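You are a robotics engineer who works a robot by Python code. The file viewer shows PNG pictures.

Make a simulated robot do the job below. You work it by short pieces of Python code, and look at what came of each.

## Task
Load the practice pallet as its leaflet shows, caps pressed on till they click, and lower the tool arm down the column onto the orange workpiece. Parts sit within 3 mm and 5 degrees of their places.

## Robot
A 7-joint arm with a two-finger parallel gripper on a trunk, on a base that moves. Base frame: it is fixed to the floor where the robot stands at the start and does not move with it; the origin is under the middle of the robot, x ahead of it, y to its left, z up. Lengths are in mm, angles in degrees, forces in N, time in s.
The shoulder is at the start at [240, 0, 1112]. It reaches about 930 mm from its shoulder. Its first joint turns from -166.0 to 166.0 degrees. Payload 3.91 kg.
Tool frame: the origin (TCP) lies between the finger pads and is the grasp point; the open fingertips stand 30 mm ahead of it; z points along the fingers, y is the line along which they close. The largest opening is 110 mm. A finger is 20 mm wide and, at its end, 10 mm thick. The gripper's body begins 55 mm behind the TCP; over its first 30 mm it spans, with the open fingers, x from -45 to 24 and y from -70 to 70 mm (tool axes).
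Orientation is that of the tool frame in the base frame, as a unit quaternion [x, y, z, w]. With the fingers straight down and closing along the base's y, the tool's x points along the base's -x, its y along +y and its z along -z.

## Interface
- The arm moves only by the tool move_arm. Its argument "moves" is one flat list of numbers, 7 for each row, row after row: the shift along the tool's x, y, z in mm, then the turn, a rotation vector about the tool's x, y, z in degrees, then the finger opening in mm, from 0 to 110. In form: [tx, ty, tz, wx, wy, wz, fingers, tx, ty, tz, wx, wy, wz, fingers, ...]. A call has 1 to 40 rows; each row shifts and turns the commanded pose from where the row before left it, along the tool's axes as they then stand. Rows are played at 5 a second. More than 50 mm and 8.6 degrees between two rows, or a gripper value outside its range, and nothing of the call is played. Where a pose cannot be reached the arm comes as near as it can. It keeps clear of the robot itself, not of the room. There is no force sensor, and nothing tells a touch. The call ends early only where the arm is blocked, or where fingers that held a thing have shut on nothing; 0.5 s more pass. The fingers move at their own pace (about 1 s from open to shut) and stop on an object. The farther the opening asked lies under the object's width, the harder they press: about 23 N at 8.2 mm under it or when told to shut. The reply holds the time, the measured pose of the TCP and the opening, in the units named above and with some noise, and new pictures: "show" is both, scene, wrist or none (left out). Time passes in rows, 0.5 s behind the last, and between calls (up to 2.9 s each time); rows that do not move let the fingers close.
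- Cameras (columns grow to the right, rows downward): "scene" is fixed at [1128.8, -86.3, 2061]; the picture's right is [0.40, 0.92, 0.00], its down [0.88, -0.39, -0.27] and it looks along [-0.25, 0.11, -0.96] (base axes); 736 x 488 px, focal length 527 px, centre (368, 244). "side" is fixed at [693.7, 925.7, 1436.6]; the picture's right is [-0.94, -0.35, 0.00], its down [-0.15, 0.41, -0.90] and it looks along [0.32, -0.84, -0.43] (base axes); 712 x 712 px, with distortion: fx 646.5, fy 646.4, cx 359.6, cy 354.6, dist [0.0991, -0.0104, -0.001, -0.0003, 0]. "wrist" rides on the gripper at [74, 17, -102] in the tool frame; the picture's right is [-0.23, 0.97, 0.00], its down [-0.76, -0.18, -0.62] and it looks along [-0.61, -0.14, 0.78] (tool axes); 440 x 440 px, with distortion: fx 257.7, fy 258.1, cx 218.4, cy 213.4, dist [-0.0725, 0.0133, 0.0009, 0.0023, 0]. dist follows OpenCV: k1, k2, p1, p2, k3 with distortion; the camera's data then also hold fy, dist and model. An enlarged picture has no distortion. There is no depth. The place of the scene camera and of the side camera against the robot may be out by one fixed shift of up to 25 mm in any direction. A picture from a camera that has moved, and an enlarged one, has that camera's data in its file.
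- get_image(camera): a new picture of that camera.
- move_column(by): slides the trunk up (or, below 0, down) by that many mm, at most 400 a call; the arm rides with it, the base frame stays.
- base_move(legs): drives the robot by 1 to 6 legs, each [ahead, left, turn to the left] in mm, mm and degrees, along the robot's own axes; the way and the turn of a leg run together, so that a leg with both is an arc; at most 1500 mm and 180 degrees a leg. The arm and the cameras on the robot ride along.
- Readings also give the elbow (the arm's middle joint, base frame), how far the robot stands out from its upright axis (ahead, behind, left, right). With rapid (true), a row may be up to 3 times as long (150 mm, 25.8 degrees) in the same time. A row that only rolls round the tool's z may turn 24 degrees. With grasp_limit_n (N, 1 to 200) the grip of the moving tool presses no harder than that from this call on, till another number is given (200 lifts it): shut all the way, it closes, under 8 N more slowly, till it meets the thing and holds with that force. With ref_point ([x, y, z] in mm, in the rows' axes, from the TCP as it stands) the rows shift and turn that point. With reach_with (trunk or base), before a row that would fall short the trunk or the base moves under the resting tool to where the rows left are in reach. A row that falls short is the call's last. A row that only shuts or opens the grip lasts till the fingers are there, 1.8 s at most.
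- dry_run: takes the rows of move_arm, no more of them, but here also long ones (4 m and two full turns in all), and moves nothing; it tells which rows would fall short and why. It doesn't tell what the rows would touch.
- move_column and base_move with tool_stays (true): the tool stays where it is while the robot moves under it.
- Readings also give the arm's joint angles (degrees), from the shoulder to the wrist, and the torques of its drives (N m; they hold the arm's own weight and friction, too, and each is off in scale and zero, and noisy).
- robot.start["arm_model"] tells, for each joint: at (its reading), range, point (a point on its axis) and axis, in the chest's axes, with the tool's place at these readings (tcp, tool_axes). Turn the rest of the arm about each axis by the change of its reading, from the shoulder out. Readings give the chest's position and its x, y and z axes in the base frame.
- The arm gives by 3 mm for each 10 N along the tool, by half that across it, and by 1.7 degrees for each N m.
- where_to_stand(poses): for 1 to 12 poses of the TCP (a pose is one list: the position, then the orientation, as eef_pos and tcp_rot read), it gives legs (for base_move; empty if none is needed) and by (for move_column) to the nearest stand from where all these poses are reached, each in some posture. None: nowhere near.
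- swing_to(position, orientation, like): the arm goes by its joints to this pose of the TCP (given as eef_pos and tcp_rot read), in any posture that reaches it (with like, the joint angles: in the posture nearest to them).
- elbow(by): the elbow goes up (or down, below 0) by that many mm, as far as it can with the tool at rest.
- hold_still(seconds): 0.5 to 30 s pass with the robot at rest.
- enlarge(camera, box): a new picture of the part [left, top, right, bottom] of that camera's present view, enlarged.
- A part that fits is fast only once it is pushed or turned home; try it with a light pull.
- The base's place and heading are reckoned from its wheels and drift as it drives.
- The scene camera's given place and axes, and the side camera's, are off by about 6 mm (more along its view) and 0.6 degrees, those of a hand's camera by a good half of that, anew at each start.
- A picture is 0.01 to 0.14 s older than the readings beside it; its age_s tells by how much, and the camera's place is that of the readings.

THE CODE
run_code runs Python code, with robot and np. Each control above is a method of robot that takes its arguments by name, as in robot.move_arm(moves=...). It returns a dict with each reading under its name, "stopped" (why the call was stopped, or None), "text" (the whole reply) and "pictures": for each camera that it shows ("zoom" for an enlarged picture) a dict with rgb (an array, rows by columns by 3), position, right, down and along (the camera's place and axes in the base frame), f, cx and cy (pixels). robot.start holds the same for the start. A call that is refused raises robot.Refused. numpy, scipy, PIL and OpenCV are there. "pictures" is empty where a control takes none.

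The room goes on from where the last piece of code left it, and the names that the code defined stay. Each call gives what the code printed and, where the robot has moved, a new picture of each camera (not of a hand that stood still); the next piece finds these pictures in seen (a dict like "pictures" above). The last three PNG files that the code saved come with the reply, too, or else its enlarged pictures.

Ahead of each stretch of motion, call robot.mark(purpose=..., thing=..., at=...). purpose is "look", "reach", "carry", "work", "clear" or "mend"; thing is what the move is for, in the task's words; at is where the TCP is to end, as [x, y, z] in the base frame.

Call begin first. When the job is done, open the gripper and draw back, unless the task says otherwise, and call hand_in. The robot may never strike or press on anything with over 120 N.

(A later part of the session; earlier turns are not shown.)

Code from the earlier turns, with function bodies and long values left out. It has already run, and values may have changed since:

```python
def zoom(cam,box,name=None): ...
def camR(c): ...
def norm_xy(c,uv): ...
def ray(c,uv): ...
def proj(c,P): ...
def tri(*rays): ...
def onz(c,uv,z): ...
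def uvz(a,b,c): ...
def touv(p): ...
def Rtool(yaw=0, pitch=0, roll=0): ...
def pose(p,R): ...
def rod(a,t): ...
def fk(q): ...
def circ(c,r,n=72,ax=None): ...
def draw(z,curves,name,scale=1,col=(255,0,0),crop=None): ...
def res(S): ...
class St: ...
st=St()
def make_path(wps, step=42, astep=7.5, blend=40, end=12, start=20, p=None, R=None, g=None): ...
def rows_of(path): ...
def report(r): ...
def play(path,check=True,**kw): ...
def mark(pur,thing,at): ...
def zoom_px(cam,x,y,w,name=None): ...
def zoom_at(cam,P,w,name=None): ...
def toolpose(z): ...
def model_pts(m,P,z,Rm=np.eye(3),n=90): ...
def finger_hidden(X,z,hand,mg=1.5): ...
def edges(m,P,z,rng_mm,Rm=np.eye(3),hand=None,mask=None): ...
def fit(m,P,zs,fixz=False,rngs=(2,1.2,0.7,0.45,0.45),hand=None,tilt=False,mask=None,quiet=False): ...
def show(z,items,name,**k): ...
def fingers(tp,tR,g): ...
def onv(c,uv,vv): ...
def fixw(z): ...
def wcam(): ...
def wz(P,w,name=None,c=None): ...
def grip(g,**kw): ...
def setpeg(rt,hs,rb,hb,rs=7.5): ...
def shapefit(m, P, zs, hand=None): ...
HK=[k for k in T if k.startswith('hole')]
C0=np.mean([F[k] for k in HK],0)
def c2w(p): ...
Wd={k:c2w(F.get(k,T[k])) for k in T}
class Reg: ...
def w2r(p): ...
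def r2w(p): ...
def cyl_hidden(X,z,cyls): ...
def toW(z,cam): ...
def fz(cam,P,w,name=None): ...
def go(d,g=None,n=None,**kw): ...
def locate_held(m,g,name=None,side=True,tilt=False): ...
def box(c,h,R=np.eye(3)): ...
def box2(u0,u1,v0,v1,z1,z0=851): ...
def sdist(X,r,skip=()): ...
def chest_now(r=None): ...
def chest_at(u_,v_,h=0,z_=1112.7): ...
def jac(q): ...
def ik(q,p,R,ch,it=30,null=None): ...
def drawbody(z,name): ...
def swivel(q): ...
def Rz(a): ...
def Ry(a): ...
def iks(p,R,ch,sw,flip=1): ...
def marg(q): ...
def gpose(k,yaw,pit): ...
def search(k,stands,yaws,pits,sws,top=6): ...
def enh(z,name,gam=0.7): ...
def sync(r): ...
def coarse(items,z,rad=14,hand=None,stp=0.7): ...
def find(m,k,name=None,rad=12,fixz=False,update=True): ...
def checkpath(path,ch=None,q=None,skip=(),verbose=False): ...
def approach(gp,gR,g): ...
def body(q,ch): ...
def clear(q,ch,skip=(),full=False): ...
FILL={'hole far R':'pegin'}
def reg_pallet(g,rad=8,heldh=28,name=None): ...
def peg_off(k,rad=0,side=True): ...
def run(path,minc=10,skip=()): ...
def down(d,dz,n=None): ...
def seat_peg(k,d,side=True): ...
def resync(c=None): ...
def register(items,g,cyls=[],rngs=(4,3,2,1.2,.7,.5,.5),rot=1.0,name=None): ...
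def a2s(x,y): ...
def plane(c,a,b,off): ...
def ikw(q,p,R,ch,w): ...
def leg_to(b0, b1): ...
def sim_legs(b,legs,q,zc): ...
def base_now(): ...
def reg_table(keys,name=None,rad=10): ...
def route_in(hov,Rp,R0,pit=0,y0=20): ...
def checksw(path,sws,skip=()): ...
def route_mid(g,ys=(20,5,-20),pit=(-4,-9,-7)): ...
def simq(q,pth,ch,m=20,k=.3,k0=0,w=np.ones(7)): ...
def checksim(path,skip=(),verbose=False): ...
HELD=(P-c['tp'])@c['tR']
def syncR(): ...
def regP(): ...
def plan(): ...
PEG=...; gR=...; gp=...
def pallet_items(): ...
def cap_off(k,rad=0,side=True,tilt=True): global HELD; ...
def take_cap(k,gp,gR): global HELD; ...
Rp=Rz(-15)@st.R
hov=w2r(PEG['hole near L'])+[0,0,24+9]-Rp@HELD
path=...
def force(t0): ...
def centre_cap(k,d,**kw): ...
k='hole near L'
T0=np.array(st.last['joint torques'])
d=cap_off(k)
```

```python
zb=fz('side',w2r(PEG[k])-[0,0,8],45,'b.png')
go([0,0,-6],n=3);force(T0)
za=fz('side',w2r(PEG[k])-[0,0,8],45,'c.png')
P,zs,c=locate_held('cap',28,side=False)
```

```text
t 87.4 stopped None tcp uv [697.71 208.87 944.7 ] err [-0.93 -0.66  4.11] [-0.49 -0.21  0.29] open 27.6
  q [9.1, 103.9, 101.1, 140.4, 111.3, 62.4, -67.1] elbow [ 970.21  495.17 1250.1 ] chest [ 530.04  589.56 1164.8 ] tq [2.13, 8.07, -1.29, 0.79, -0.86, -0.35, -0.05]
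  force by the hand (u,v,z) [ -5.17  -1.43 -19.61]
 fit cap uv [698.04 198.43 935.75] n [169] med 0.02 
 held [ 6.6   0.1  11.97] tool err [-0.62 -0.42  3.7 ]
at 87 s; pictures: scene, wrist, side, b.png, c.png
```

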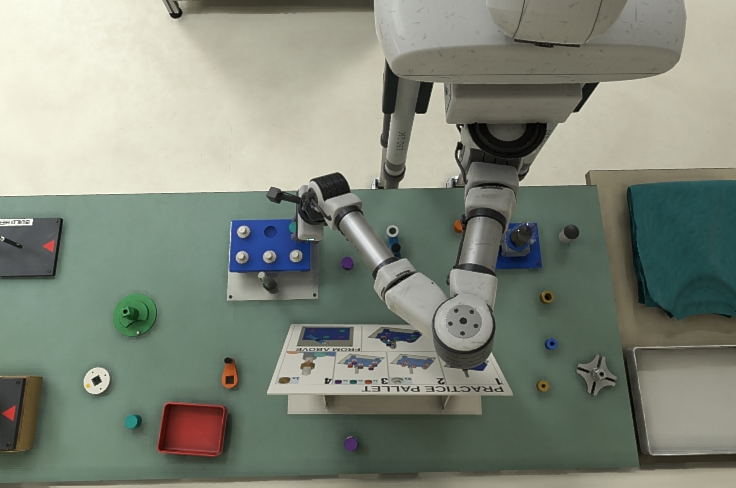

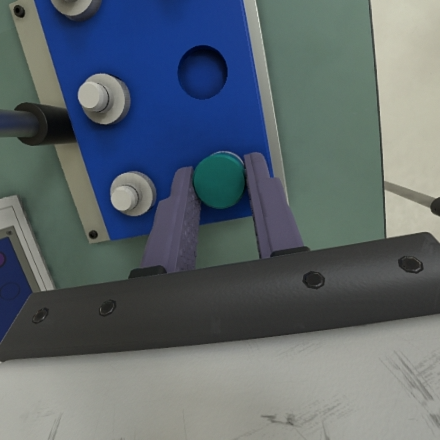

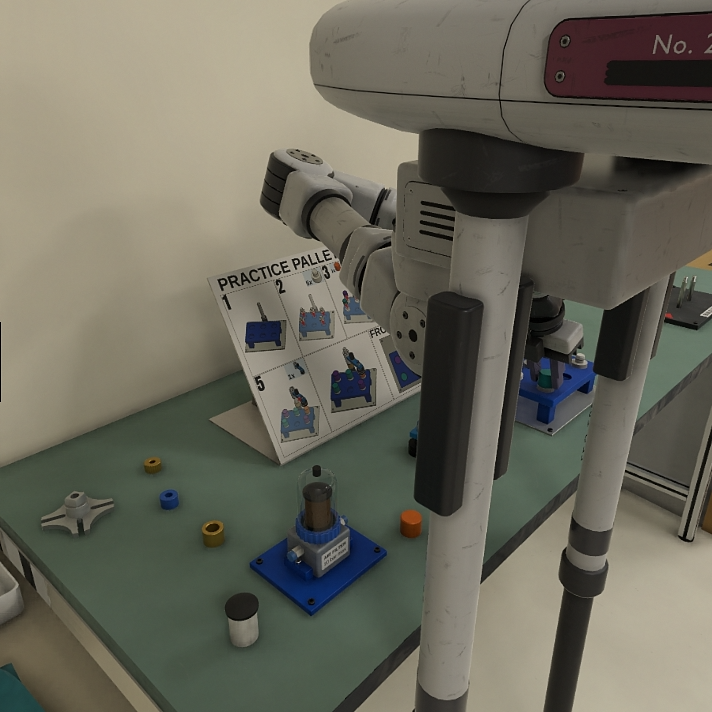

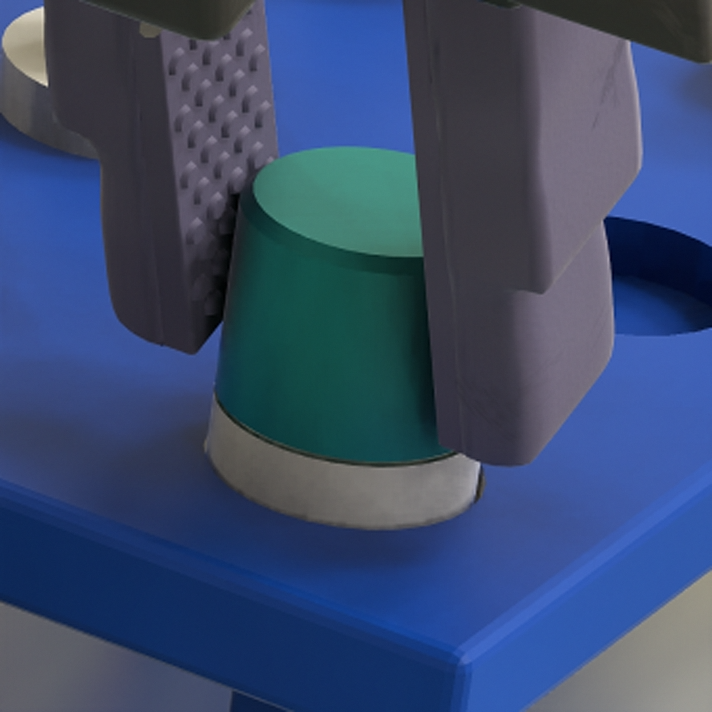

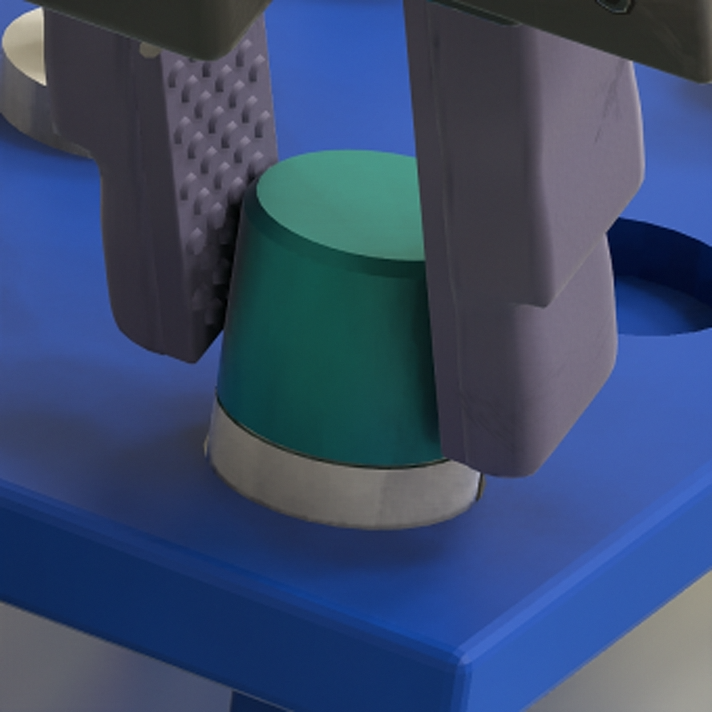

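```python
go([0,0,10.3],n=3);force(T0)
za=fz('side',w2r(PEG[k])-[0,0,8],45,'c.png')
P,zs,c=locate_held('cap',28,side=False)
```

```text
t 88.3 stopped None tcp uv [699.26 209.3  949.4 ] err [ 0.62 -0.23 -1.49] [-0.04  0.06  0.34] open 27.1
  q [8.8, 104.3, 100.3, 140.4, 109.6, 62.5, -66.3] elbow [ 971.62  499.33 1247.7 ] chest [ 529.31  589.48 1163.8 ] tq [-0.52, 11.92, -7.0, -0.19, 0.34, -0.07, -0.06]
  force by the hand (u,v,z) [0.08 2.94 1.21]
 fit cap uv [697.97 199.22 938.77] n [170] med 0.04 
 held [ 6.65  0.12 11.77] tool err [-0.62  0.26 -3.69]
at 88 s; pictures: scene, wrist, side, c.png
```

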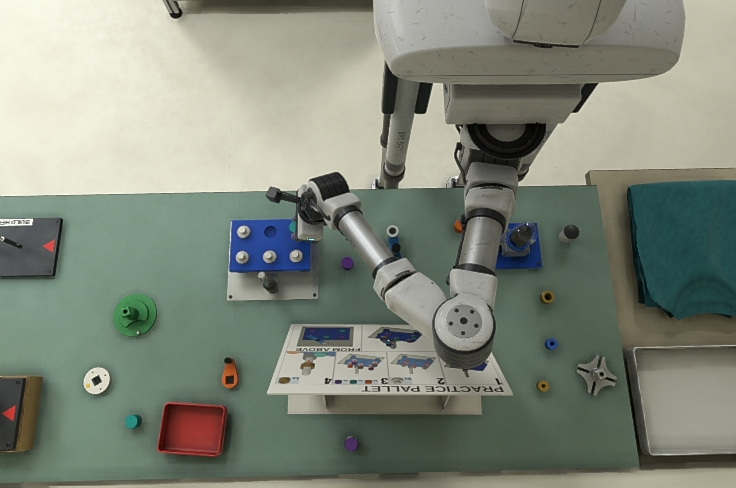

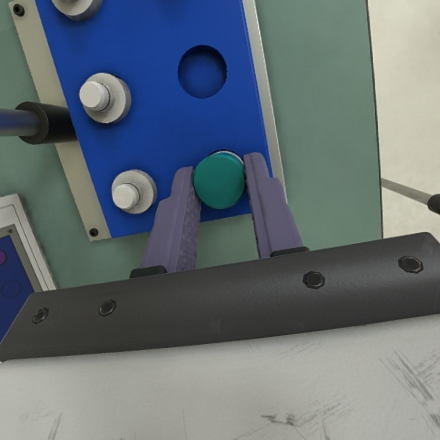

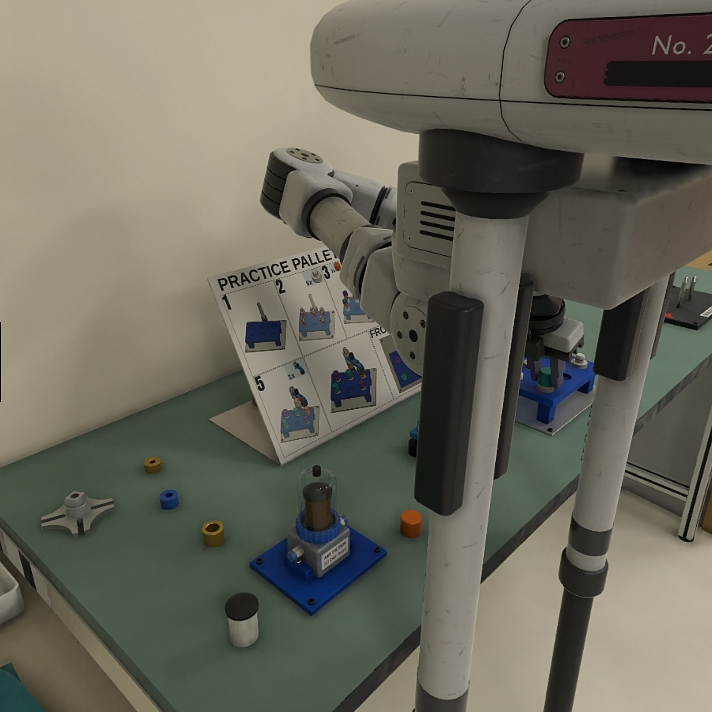

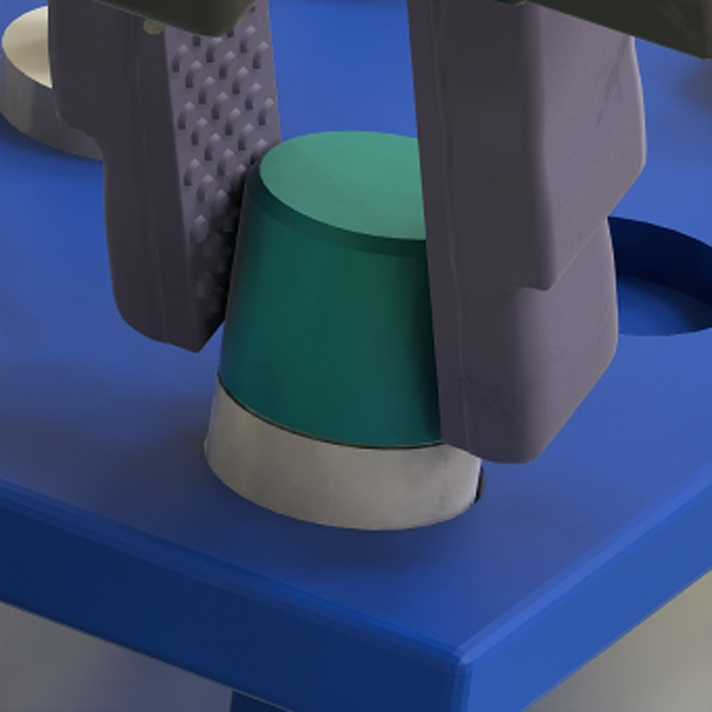

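```python
d=cap_off(k);print('cap top from hole',touv(PEG[k]-Wd[k]-d))
z=wz(w2r(PEG[k]),70);enh(z,'a.png')
```

```text
reg t [-19.13   0.85  -2.76] rot [ 0.29 -0.19  0.44] n [184, 169, 90, 0] med 0.01
 fit cap uv [697.95 199.2  938.72] n [168, 87] med 0.04 ('tilt', array([ 0.8, -0.5,  0. ]))
 held [ 6.66  0.15 11.83] tool err [-0.62  0.26 -3.69]
d [  0.53  -0.63 -12.52]
cap top from hole [-0.13  0.25 33.75]
at 88 s; pictures: b.png, c.png, a.png
```

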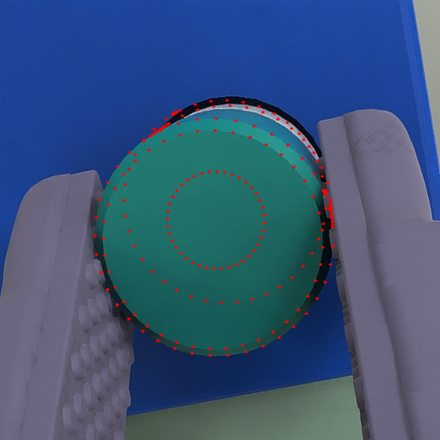

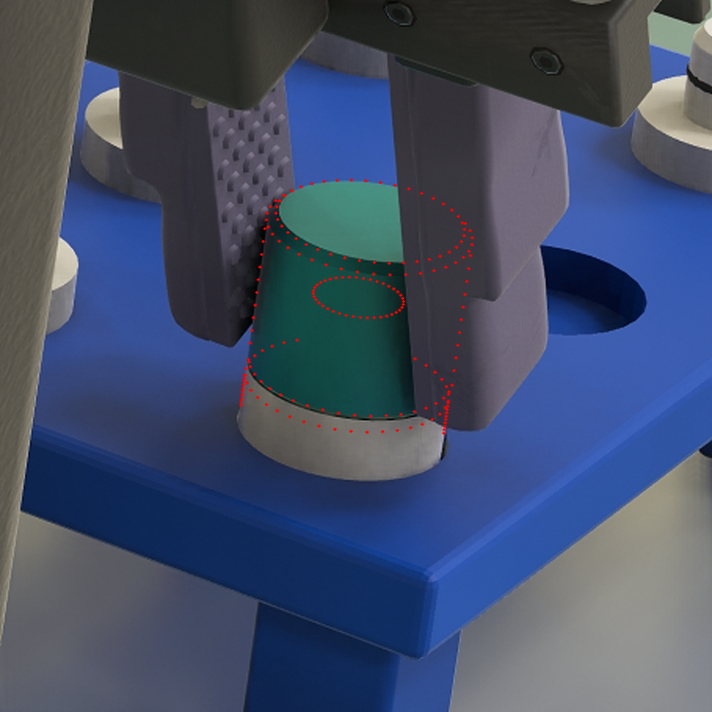

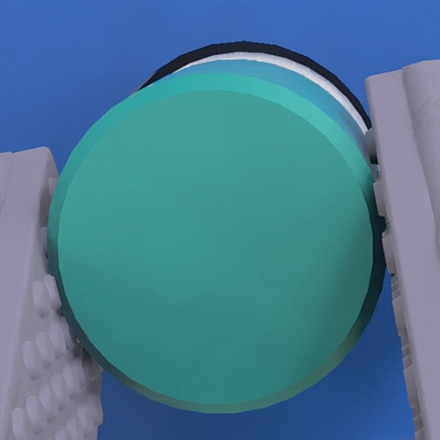

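```python
go(uvz(0.1,-0.8,-0.4));force(T0)
d=cap_off(k);print('cap top from hole',touv(PEG[k]-Wd[k]-d))
z=wz(w2r(PEG[k]),70);enh(z,'a.png');za=fz('side',w2r(PEG[k])-[0,0,8],45,'c.png')
```

```text
t 88.7 stopped None tcp uv [698.62 209.03 948.6 ] err [0.49 0.04 1.79] [0.39 0.01 0.12] open 27.1
  q [9.0, 104.2, 100.3, 140.1, 109.5, 62.5, -66.2] elbow [ 971.96  497.2  1246.9 ] chest [ 529.33  589.7  1164.  ] tq [0.89, 12.55, -7.91, -0.98, 0.33, -0.1, 0.07]
  force by the hand (u,v,z) [-1.02  0.26  1.92]
 reg t [-19.19   0.89  -2.89] rot [ 0.14 -0.21  0.44] n [181, 164, 90, 0] med 0.01
 fit cap uv [697.82 198.53 938.43] n [169, 80] med 0.04 ('tilt', array([ 1.06, -0.56,  0.  ]))
 held [ 6.67  0.13 11.81] tool err [-0.25  0.14  0.09]
d [  0.59   0.13 -12.53]
cap top from hole [-0.2  -0.51 33.76]
at 89 s; pictures: scene, wrist, side, b.png, a.png, c.png
```

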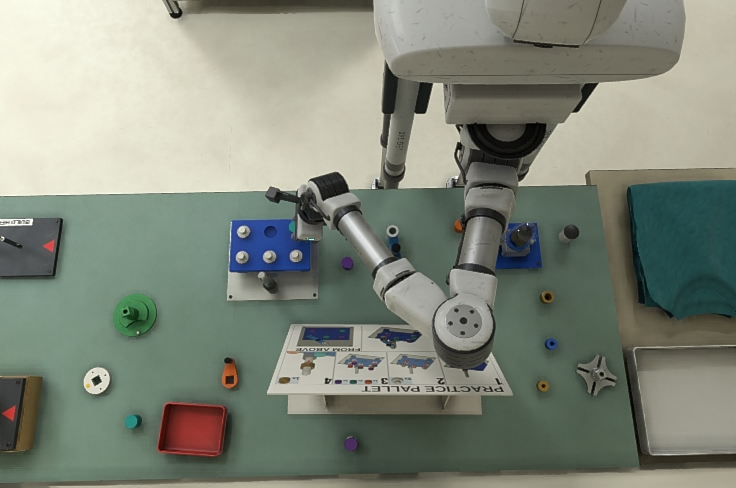

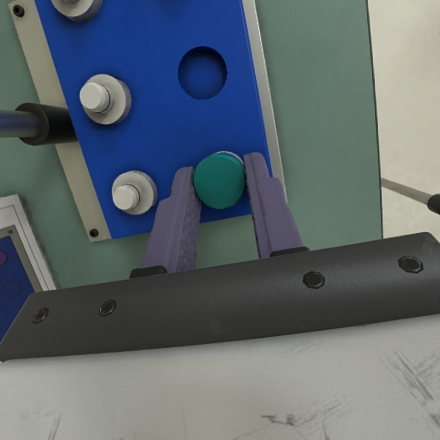

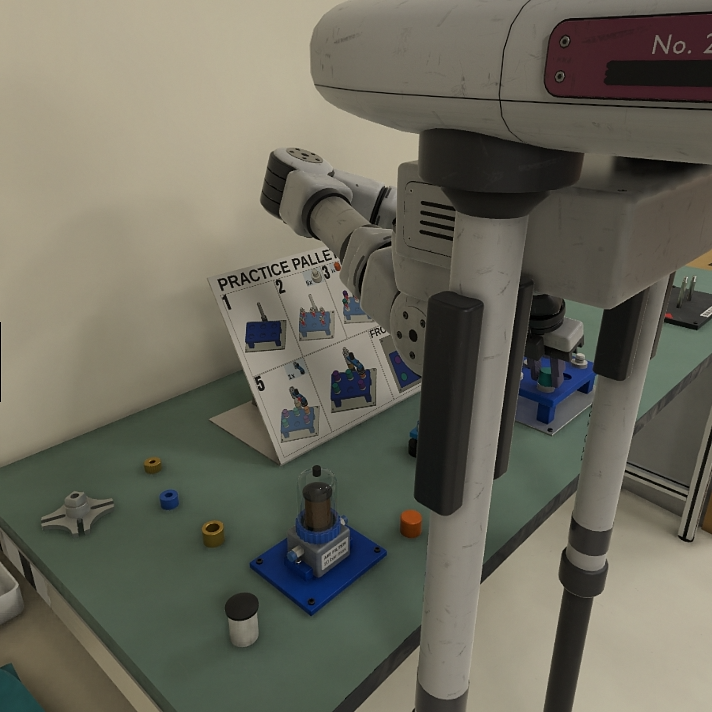

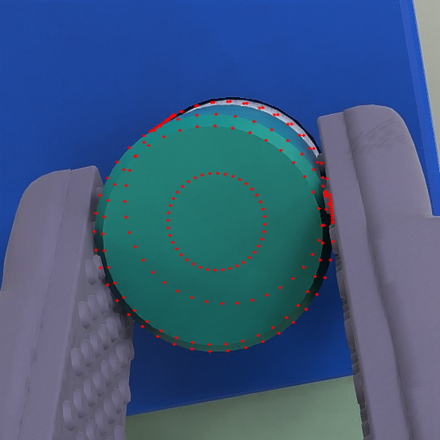

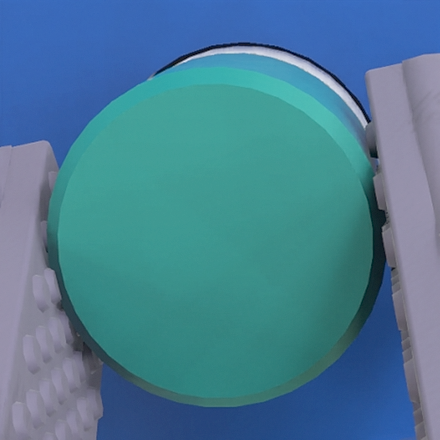

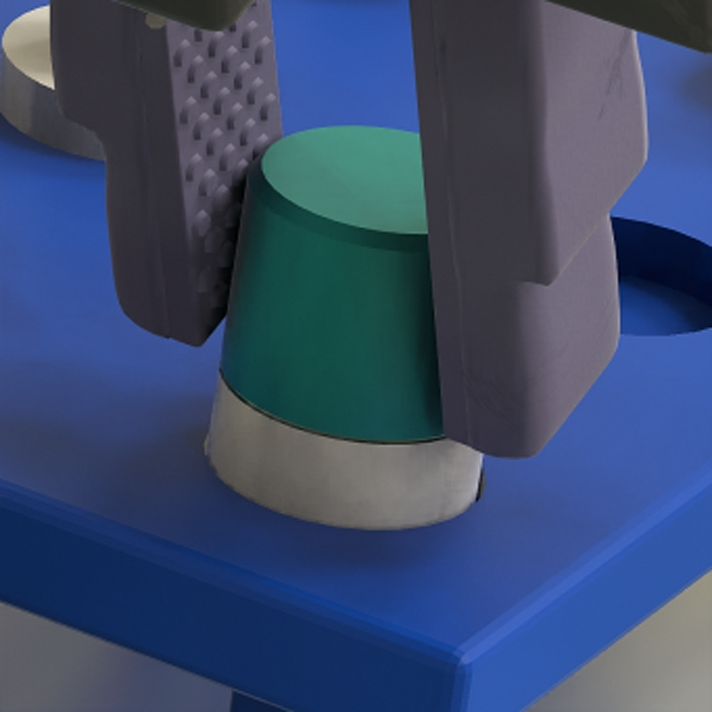

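```python
go([0,0,-2.7]);force(T0);FILL[k]='cap';regP()
ch=chest_now();Pp=w2r(Wd['purple2 top']);print(touv(Pp),'leaf top',touv(w2r(Wd['leaf top L'])),touv(w2r(Wd['leaf top R'])))
for pt in (0,1.5,3):
  print('pitch',pt)
  for h in (0,20,40,60,80,100):
    R=Rtool(-25,pt);p=Pp-[0,0,13]-30*R[:,2]+[0,0,h];row=[]
    for sw in (45,52,60,70,80,88):
        q=iks(p,R,ch,sw);D=sdist(*body(q,ch)[:2]);row.append('%d:(j2 %d L%d W%d)'%(sw,q[1],D['leaf'].min(),D['wall'].min()))
    print(h,*row)
for y in (-25,-35,-45):
    for du in (-5,-10,-15):
        w=[999,999]
        for h in range(80,300,20):
            q=iks(Pp+uvz(du,0,17+h),Rtool(y,0),ch,82);D=sdist(*body(q,ch)[:2]);w=np.minimum(w,[D['leaf'].min(),D['wall'].min()])
        print(y,du,w,q.round())
```

```text
t 89.3 stopped None tcp uv [698.38 207.52 944.9 ] err [ 0.51 -1.61  0.7 ] [0.12 0.06 0.18] open 27.1
  q [9.1, 104.0, 100.7, 140.1, 110.0, 62.5, -66.4] elbow [ 973.2   496.85 1247.5 ] chest [ 529.37  589.61 1164.  ] tq [0.4, 11.41, -7.42, -1.58, 0.52, -0.31, -0.06]
  force by the hand (u,v,z) [-1.   -1.98 -1.67]
[1157.25  317.77  873.33] leaf top [1060.27  602.04 1115.25] [1051.89  182.45 1114.36]
pitch 0
0 45:(j2 111 L20 W11) 52:(j2 107 L18 W12) 60:(j2 103 L12 W12) 70:(j2 97 L-1 W13) 80:(j2 91 L-27 W13) 88:(j2 86 L-47 W13)
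20 45:(j2 113 L28 W11) 52:(j2 109 L27 W12) 60:(j2 105 L25 W12) 70:(j2 99 L12 W13) 80:(j2 92 L-13 W13) 88:(j2 87 L-34 W13)
40 45:(j2 114 L39 W11) 52:(j2 111 L37 W12) 60:(j2 106 L34 W12) 70:(j2 100 L26 W13) 80:(j2 94 L0 W13) 88:(j2 89 L-21 W13)
60 45:(j2 116 L31 W11) 52:(j2 112 L31 W11) 60:(j2 108 L31 W12) 70:(j2 102 L31 W13) 80:(j2 95 L13 W13) 88:(j2 90 L-8 W13)
80 45:(j2 118 L21 W11) 52:(j2 114 L21 W11) 60:(j2 109 L21 W12) 70:(j2 103 L21 W13) 80:(j2 97 L21 W13) 88:(j2 92 L5 W13)
100 45:(j2 119 L12 W11) 52:(j2 115 L12 W11) 60:(j2 111 L12 W12) 70:(j2 105 L12 W12) 80:(j2 98 L12 W13) 88:(j2 93 L12 W13)
pitch 1.5
0 45:(j2 111 L16 W17) 52:(j2 108 L16 W18) 60:(j2 103 L10 W18) 70:(j2 97 L-1 W18) 80:(j2 91 L-27 W18) 88:(j2 86 L-48 W18)
20 45:(j2 113 L24 W17) 52:(j2 109 L23 W17) 60:(j2 105 L21 W18) 70:(j2 99 L13 W18) 80:(j2 92 L-13 W18) 88:(j2 87 L-35 W18)
40 45:(j2 115 L36 W17) 52:(j2 111 L34 W17) 60:(j2 106 L31 W18) 70:(j2 100 L26 W18) 80:(j2 94 L0 W18) 88:(j2 89 L-22 W18)
60 45:(j2 117 L30 W17) 52:(j2 113 L30 W17) 60:(j2 108 L30 W18) 70:(j2 102 L30 W18) 80:(j2 95 L13 W18) 88:(j2 90 L-8 W18)
80 45:(j2 118 L20 W16) 52:(j2 114 L20 W17) 60:(j2 110 L20 W18) 70:(j2 103 L20 W18) 80:(j2 97 L20 W18) 88:(j2 92 L5 W18)
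100 45:(j2 120 L10 W16) 52:(j2 116 L10 W17) 60:(j2 111 L10 W17) 70:(j2 105 L10 W18) 80:(j2 98 L10 W18) 88:(j2 93 L10 W18)
pitch 3
0 45:(j2 112 L12 W22) 52:(j2 108 L12 W22) 60:(j2 103 L8 W22) 70:(j2 97 L-1 W22) 80:(j2 91 L-27 W22) 88:(j2 86 L-49 W22)
20 45:(j2 114 L21 W22) 52:(j2 110 L19 W22) 60:(j2 105 L17 W22) 70:(j2 99 L12 W22) 80:(j2 93 L-13 W22) 88:(j2 87 L-36 W22)
40 45:(j2 115 L32 W22) 52:(j2 112 L30 W22) 60:(j2 107 L27 W22) 70:(j2 101 L23 W22) 80:(j2 94 L0 W22) 88:(j2 89 L-22 W22)
60 45:(j2 117 L28 W22) 52:(j2 113 L28 W22) 60:(j2 108 L28 W22) 70:(j2 102 L28 W22) 80:(j2 96 L13 W22) 88:(j2 90 L-8 W22)
80 45:(j2 119 L18 W22) 52:(j2 115 L18 W22) 60:(j2 110 L18 W22) 70:(j2 104 L18 W22) 80:(j2 97 L18 W22) 88:(j2 92 L4 W22)
100 45:(j2 120 L8 W22) 52:(j2 116 L8 W22) 60:(j2 111 L8 W22) 70:(j2 105 L8 W22) 80:(j2 98 L8 W22) 88:(j2 93 L8 W22)
-25 -5 [ 8.01 17.05] [-11. 111.  84.  71.  72. 101. 141.]
-25 -10 [ 3.4  22.29] [-11. 111.  84.  73.  72. 101. 141.]
-25 -15 [-1.02 27.36] [-12. 111.  84.  74.  72. 101. 140.]
-35 -5 [17.44 14.37] [-11. 111.  84.  71.  72. 101. 151.]
-35 -10 [12.65 19.37] [-11. 111.  84.  73.  72. 101. 151.]
-35 -15 [ 7.92 24.37] [-12. 111.  84.  74.  72. 101. 150.]
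-45 -5 [21.86  7.75] [-11. 111.  84.  71.  72. 101. 161.]
-45 -10 [22.05 12.75] [-11. 111.  84.  73.  72. 101. 161.]
-45 -15 [18.7  17.75] [-12. 111.  84.  74.  72. 101. 160.]
at 89 s; pictures: scene, wrist, side
```

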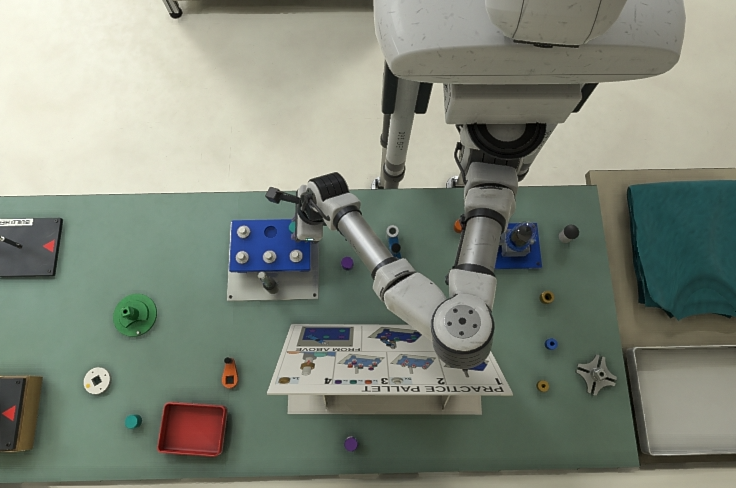

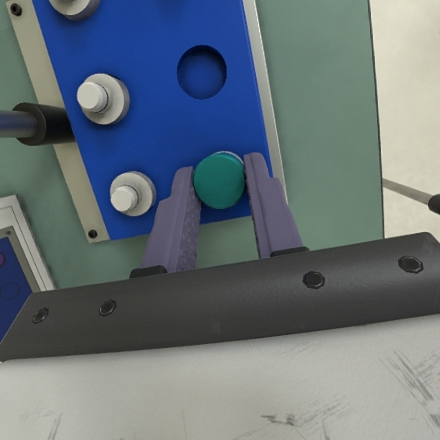

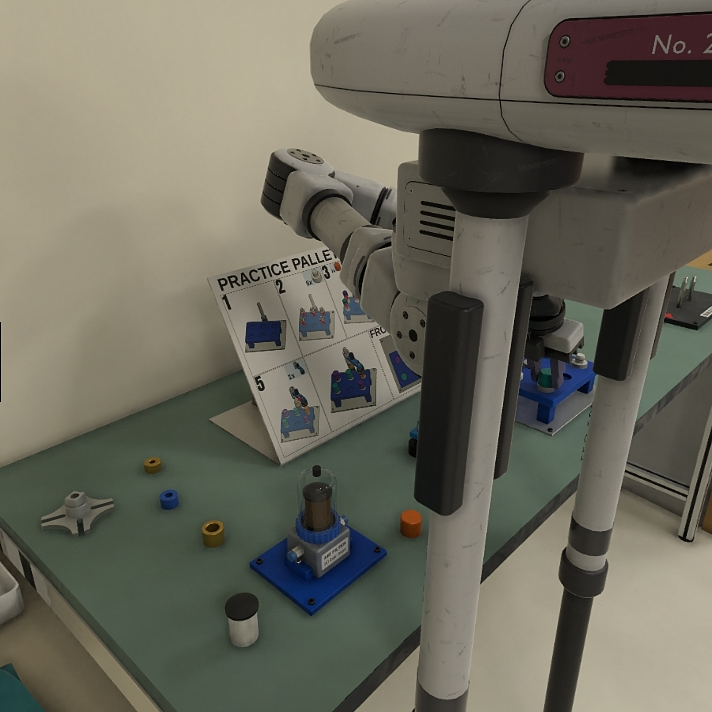

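```python
pu=touv(Pp)
def plan(): return make_path([(st.p+uvz(3,15,55),st.R,46,30),(uvz(800,270,1130),Rtool(20,-8),46,80),(uvz(1000,310,1195),Rtool(-32,0),46,60),(uvz(1130,pu[1],1195),Rtool(-37,0),46,45),(uvz(1140,pu[1],1115),Rtool(-37,0),46)])
if checksim(plan(),verbose=True)>=18:
    mark('clear','teal cap',st.p+uvz(3,15,55));grip(44);syncR()
    mark('reach','purple cap',Pp+[0,0,17]);run(plan())
    P=find('cap','purple2 top','a.png',rad=8,fixz=True);resync()
    print(touv(w2r(Wd['purple2 top'])),clear(st.last['joint angles'],chest_now(),full=True))
    fz('scene',st.p+[0,0,100],200,'b.png');fz('side',st.p+[0,0,60],250,'c.png')
```

```text
0 [699. 213. 960.] [  8. 105.  98. 141. 108.  63. -66.] 73 [(69, 'pallet', 'hand'), (79, 'column', 'hand')]
1 [701. 221. 986.] [  5. 108.  94. 142. 102.  63. -63.] 72 [(90, 'column', 'finger'), (96, 'pallet', 'hand')]
2 [ 709.  227. 1007.] [  2. 109.  90. 142.  96.  62. -54.] 72 [(88, 'column', 'finger'), (118, 'pallet', 'hand')]
3 [ 717.  232. 1021.] [ -1. 108.  86. 141.  90.  64. -42.] 74 [(84, 'column', 'finger'), (119, 'leaf', 'elbow')]
4 [ 728.  236. 1034.] [ -4. 108.  84. 139.  84.  65. -29.] 75 [(81, 'column', 'finger'), (119, 'leaf', 'elbow')]
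5 [ 738.  241. 1048.] [ -6. 107.  81. 137.  79.  68. -18.] 77 [(82, 'column', 'finger'), (117, 'leaf', 'elbow')]
6 [ 748.  246. 1061.] [ -7. 107.  79. 135.  75.  71.  -7.] 78 [(85, 'column', 'finger'), (114, 'leaf', 'elbow')]
7 [ 758.  251. 1074.] [ -8. 106.  77. 133.  71.  74.   3.] 80 [(91, 'column', 'finger'), (112, 'leaf', 'elbow')]
8 [ 769.  255. 1087.] [ -8. 106.  75. 131.  68.  78.  13.] 81 [(99, 'column', 'finger'), (109, 'leaf', 'elbow')]
9 [ 780.  259. 1099.] [ -9. 105.  73. 128.  65.  82.  22.] 83 [(106, 'leaf', 'elbow'), (107, 'column', 'finger')]
10 [ 792.  264. 1109.] [ -9. 105.  72. 126.  64.  87.  31.] 84 [(103, 'leaf', 'elbow'), (115, 'column', 'finger')]
11 [ 805.  268. 1119.] [ -8. 104.  71. 123.  62.  91.  40.] 86 [(100, 'leaf', 'elbow'), (124, 'column', 'finger')]
12 [ 827.  274. 1133.] [-10. 104.  69. 121.  62.  95.  49.] 88 [(99, 'leaf', 'elbow'), (132, 'filter', 'upper')]
13 [ 852.  280. 1146.] [-11. 103.  68. 118.  63.  99.  60.] 90 [(97, 'leaf', 'elbow'), (132, 'filter', 'upper')]
14 [ 879.  286. 1156.] [-11. 102.  67. 115.  64. 103.  70.] 92 [(95, 'leaf', 'elbow'), (129, 'gus1', 'finger')]
15 [ 907.  291. 1165.] [-14. 105.  68. 112.  64. 103.  83.] 90 [(112, 'gus1', 'finger'), (117, 'leaf', 'elbow')]
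16 [ 934.  297. 1174.] [-15. 107.  69. 108.  64. 103.  95.] 87 [(97, 'leaf', 'finger'), (100, 'gus1', 'finger')]
17 [ 962.  302. 1182.] [-17. 110.  71. 104.  64. 102. 108.] 85 [(76, 'leaf', 'finger'), (95, 'gus1', 'finger')]
18 [ 990.  307. 1189.] [-17. 110.  72. 101.  66. 103. 119.] 85 [(55, 'leaf', 'finger'), (94, 'gus1', 'finger')]
19 [1026.  311. 1194.] [-17. 111.  74.  95.  67. 103. 129.] 84 [(30, 'leaf', 'finger'), (96, 'gus1', 'finger')]
20 [1067.  314. 1195.] [-16. 111.  76.  88.  69. 104. 137.] 84 [(26, 'leaf', 'finger'), (100, 'wall', 'hand')]
21 [1107.  316. 1192.] [-14. 111.  79.  80.  70. 104. 145.] 84 [(47, 'leaf', 'finger'), (59, 'wall', 'hand')]
22 [1131.  318. 1169.] [-13. 110.  82.  77.  72. 102. 149.] 83 [(34, 'wall', 'hand'), (53, 'leaf', 'finger')]
23 [1136.  318. 1143.] [-13. 108.  84.  78.  73.  99. 150.] 83 [(29, 'wall', 'hand'), (50, 'leaf', 'finger')]
24 [1139.  318. 1125.] [-13. 107.  85.  79.  74.  98. 149.] 83 [(26, 'wall', 'hand'), (52, 'leaf', 'finger')]
25 [1140.  318. 1115.] [-14. 106.  86.  79.  75.  97. 149.] 83 [(25, 'wall', 'hand'), (53, 'leaf', 'finger')]
rows 26 [(25, 'wall', 'hand', 25), (26, 'leaf', 'finger', 20), (69, 'pallet', 'hand', 0)] margin 5 end swivel 83
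t 89.8 stopped None tcp uv [698.38 207.52 944.9 ] err [ 0.51 -1.61  0.7 ] [0.12 0.06 0.18] open 44.0
  q [9.1, 104.0, 100.7, 140.1, 110.0, 62.5, -66.4] elbow [ 973.2   496.85 1247.5 ] chest [ 529.37  589.61 1164.  ] tq [-0.11, 11.88, -7.28, -1.03, 0.45, -0.23, 0.03]
t 95.4 stopped None tcp uv [1141.16  319.47 1116.5 ] err [1.16 1.7  1.5 ] [-0.1   0.13  0.27] open 44.0
  q [-13.4, 101.2, 79.7, 79.4, 80.5, 101.9, 148.5] elbow [ 980.37  632.63 1244.2 ] chest [ 530.38  586.13 1164.2 ] tq [-0.21, 19.1, -8.59, -1.1, 0.09, -0.05, 0.04]
  swivel 90.64751947478294
 fit cap uv [1156.89  316.85  873.33] n [222] med 0.05 
 moved [-0.36 -0.93 -0.  ] in tool [-13.98   6.8  241.47] tool err [ 1.75  2.1  -0.2 ]
[1156.89  316.85  873.33] [(22, 'wall', 'hand'), (56, 'leaf', 'finger'), (105, 'gus1', 'finger')]
at 95 s; pictures: scene, wrist, side, a.png, b.png, c.png
```

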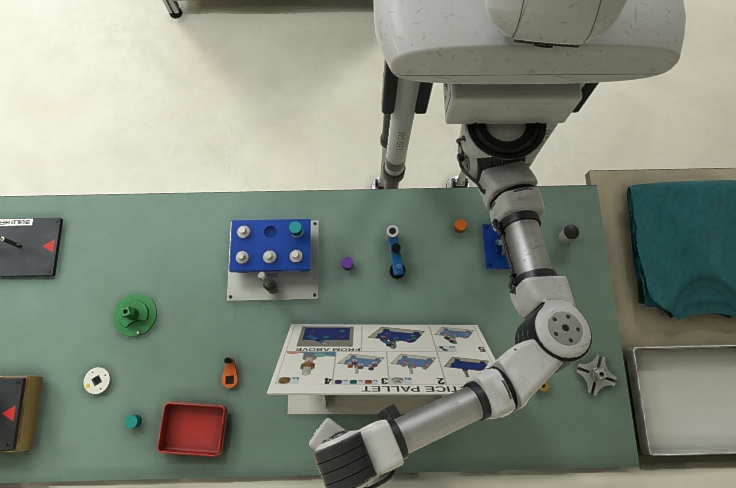

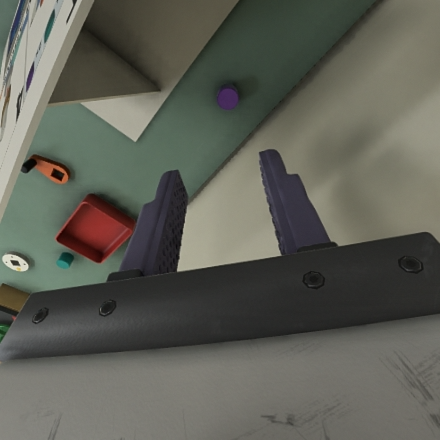

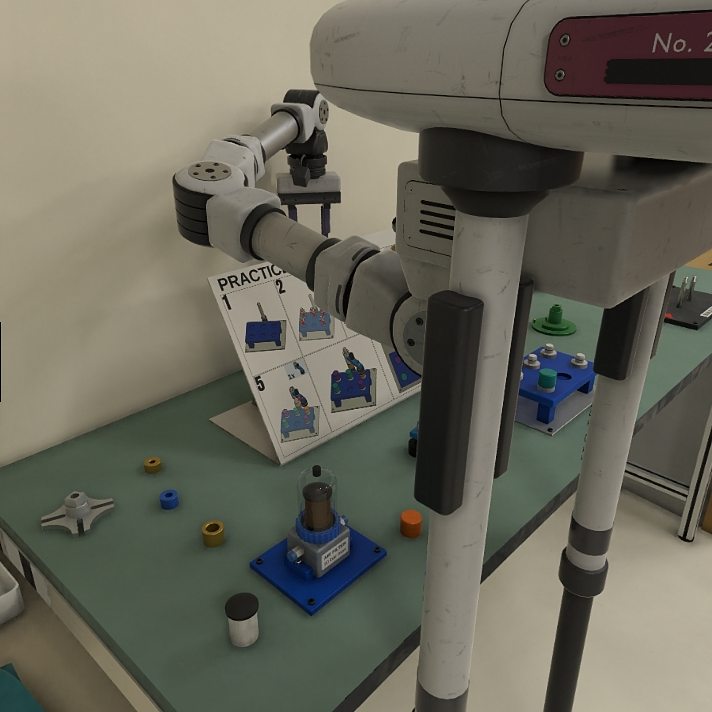

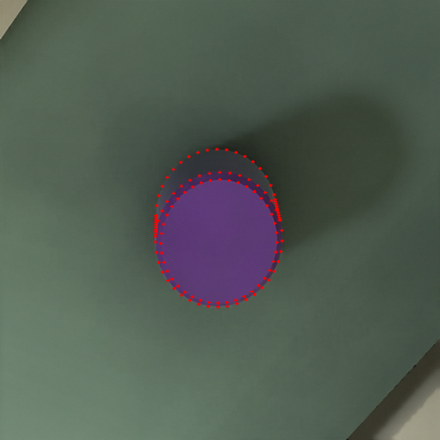

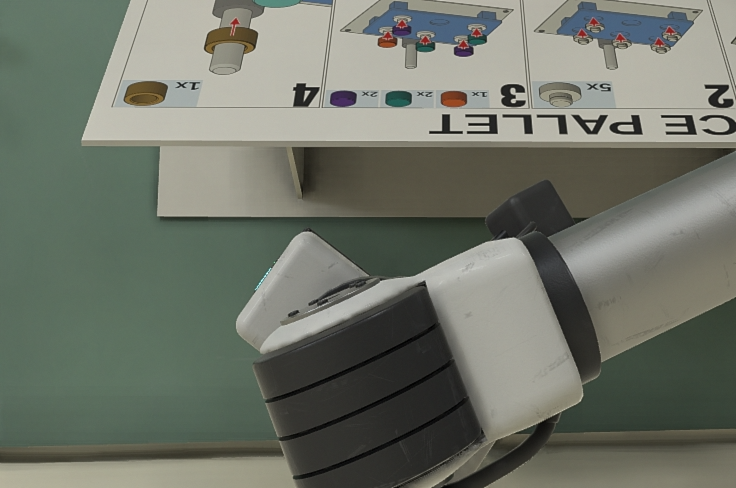

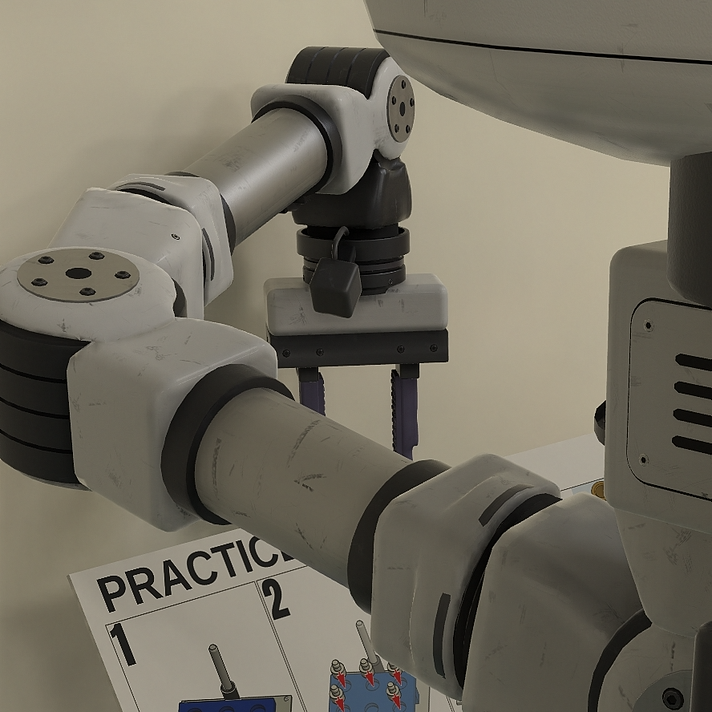

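```python
syncR();Pp=w2r(Wd['purple2 top']);pu=touv(Pp)
path=make_path([(uvz(1146.5,pu[1],1030),Rtool(-37,0),44)],step=30)
checksw(path,[88,94])
if checksim(path)>=14:
    run(path);print(clear(st.last['joint angles'],chest_now(),full=True))
    ch=chest_now();qn=iks(st.p,st.R,ch,67);dz=fk(qn)[2][3][2]-fk(st.last['joint angles'])[2][3][2];print(qn,dz)
    r=robot.elbow(by=float(dz));report(r);print(r['text'][:200],swivel(r['joint angles']),clear(r['joint angles'],chest_now(),full=True))
    fz('scene',st.p+[0,0,100],200,'b.png');fz('side',st.p+[0,0,100],250,'c.png')
```

```text
sw 88 (19, 'wall', 'hand', 3) j2max 102 j4max 83 j7 148 148
 sw 94 (19, 'wall', 'hand', 3) j2max 98 j4max 83 j7 148 148
rows 5 [(19, 'wall', 'hand', 3), (24, 'leaf', 'hand', 4), (73, 'gus1', 'hand', 4)] margin 16 end swivel 88
t 96.9 stopped None tcp uv [1146.4   313.64 1029.9 ] err [-0.1 -3.2 -0.1] [-0.1   0.13 -0.4 ] open 44.0
  q [-13.7, 95.0, 85.2, 82.0, 85.6, 95.4, 148.3] elbow [ 985.77  634.99 1197.4 ] chest [ 530.42  586.04 1164.1 ] tq [0.16, 18.95, -8.95, -0.37, 0.13, -0.02, -0.04]
  swivel 90.33191541757215
[(17, 'wall', 'hand'), (26, 'leaf', 'hand'), (74, 'gus1', 'hand')]
[-13.36 110.34 102.97  82.96  67.92  80.43 151.31] 83.36232702203921
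t 98.0 stopped None tcp uv [1146.49  313.68 1029.9 ] err [-0.01 -3.17 -0.1 ] [-0.1   0.13 -0.4 ] open 44.0
  q [-12.9, 108.6, 101.1, 82.0, 69.7, 82.1, 151.2] elbow [ 971.38  627.16 1272.1 ] chest [ 530.6   586.12 1163.7 ] tq [-0.71, 18.58, -8.58, -3.03, 0.13, 0.09, -0.03]
time: 98.0
eef_pos: [1179.0, -151.0, 1029.9]
tcp_rot: [0.5, 0.866, -0.001, -0.001]
opening: 44.0
joint angles: [-12.9, 108.6, 101.1, 82.0, 69.7, 82.1, 151.2]
joint torques: [-0.71, 18.58, -8.58, -3.03 69.54160488647264 [(17, 'wall', 'hand'), (26, 'leaf', 'hand'), (74, 'gus1', 'hand')]
at 98 s; pictures: scene, wrist, side, b.png, c.png
```

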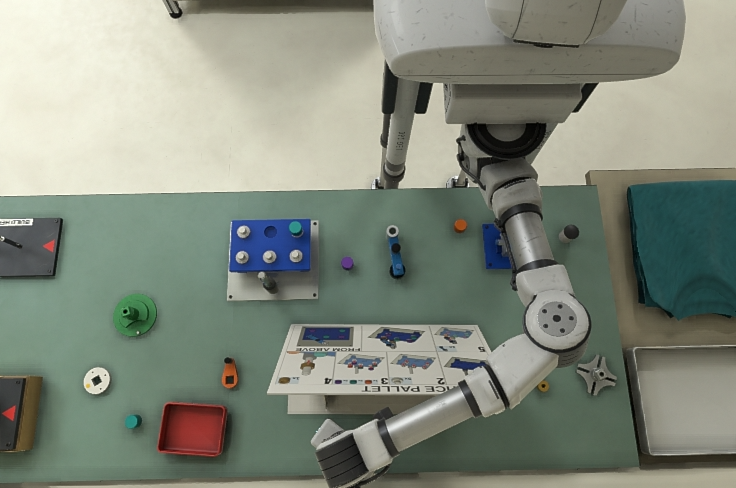

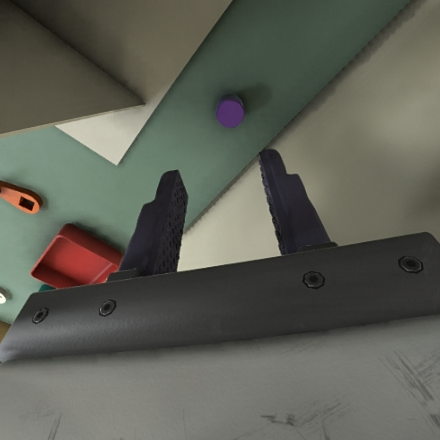

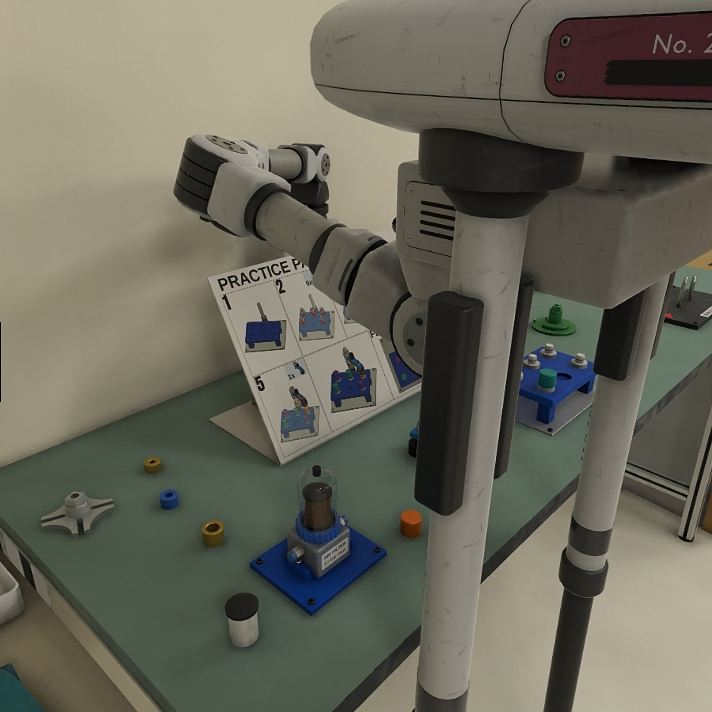

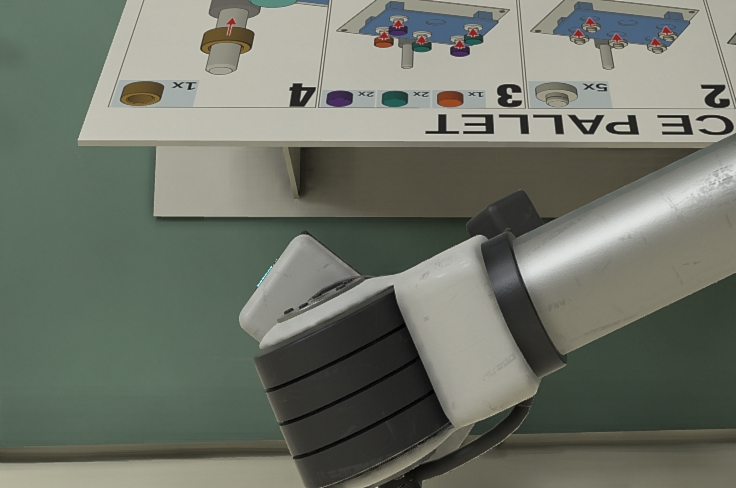

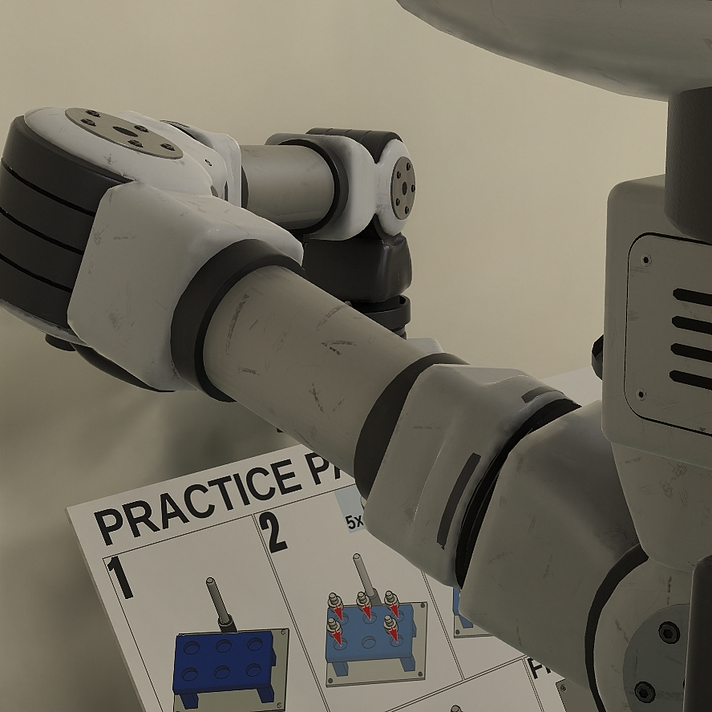

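```python
syncR();gR=Rtool(-20,1)
def gp2(): return w2r(Wd['purple2 top'])-[0,0,13]-30*gR[:,2]+gR[:,0]*1.0
gp=gp2()
path=make_path([(uvz(1148,pu[1],985),Rtool(-34,0),44),(gp+[0,0,45],gR,44)],step=30)
checksw(path,[66,76])
if checksim(path)>=14:
    run(path);print(clear(st.last['joint angles'],chest_now(),full=True))
    ch=chest_now();qn=iks(st.p,st.R,ch,50);dz=fk(qn)[2][3][2]-fk(st.last['joint angles'])[2][3][2];print(qn,dz)
    r=robot.elbow(by=float(dz));report(r);print(swivel(r['joint angles']),clear(r['joint angles'],chest_now(),full=True))
    P=find('cap','purple2 top','a.png',rad=5);resync();gp=gp2();print(st.R.T@(gp-st.p))
    path=make_path([(gp+[0,0,22],st.R,44),(gp,st.R,40)],blend=10,end=9);checksim(path);checksw(path,[52,56,60,64])
    fz('scene',st.p+[0,0,100],200,'b.png');fz('side',st.p+[0,0,150],200,'c.png')
```

```text
sw 66 (15, 'leaf', 'hand', 0) j2max 110 j4max 83 j7 133 150
 sw 76 (15, 'leaf', 'fore', 4) j2max 103 j4max 83 j7 132 148
rows 5 [(15, 'leaf', 'hand', 0), (18, 'wall', 'hand', 0), (63, 'gus1', 'hand', 1)] margin 17 end swivel 68
t 99.4 stopped None tcp uv [1154.9   319.24  938.  ] err [-0.56  1.87  2.7 ] [ 0.13 -0.1   0.3 ] open 44.0
  q [-11.9, 103.1, 108.8, 82.7, 74.9, 73.1, 132.9] elbow [ 982.6   626.74 1235.6 ] chest [ 530.42  586.04 1164.6 ] tq [-0.11, 19.27, -8.99, -2.5, 0.0, -0.05, 0.05]
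  swivel 67.31688081384263
[(18, 'wall', 'wrist'), (33, 'leaf', 'hand'), (66, 'gus1', 'hand')]
[ -6.67 113.2  123.62  82.86  60.07  62.12 137.83] 53.30932785772242
t 100.3 stopped None tcp uv [1154.69  318.72  938.4 ] err [-0.77  1.35  3.1 ] [ 0.02 -0.1   0.15] open 44.0
  q [-6.7, 113.3, 123.1, 82.8, 60.3, 62.7, 137.6] elbow [ 968.41  596.03 1288.5 ] chest [ 528.74  587.72 1163.  ] tq [-0.65, 18.99, -7.62, -4.05, -0.03, 0.07, -0.01]
50.34187527279287 [(19, 'wall', 'wrist'), (31, 'leaf', 'hand'), (63, 'gus1', 'hand')]
 fit cap uv [1157.8   317.51  873.28] n [238] med 0.04 
 moved [ 0.91  0.66 -0.05] in tool [-1.58 -0.86 64.38] tool err [-0.02  1.73  2.32]
[-0.41 -0.69 47.38]
rows 4 [(14, 'leaf', 'fore', 3), (17, 'wall', 'wrist', 1), (50, 'gus1', 'hand', 3)] margin 14 end swivel 55
 sw 52 (17, 'leaf', 'fore', 3) j2max 111 j4max 82 j7 137 137
 sw 56 (14, 'leaf', 'fore', 3) j2max 109 j4max 82 j7 135 136
 sw 60 (10, 'leaf', 'fore', 3) j2max 107 j4max 82 j7 134 135
 sw 64 (7, 'leaf', 'fore', 3) j2max 104 j4max 82 j7 134 134
at 100 s; pictures: scene, wrist, side, a.png, b.png, c.png
```

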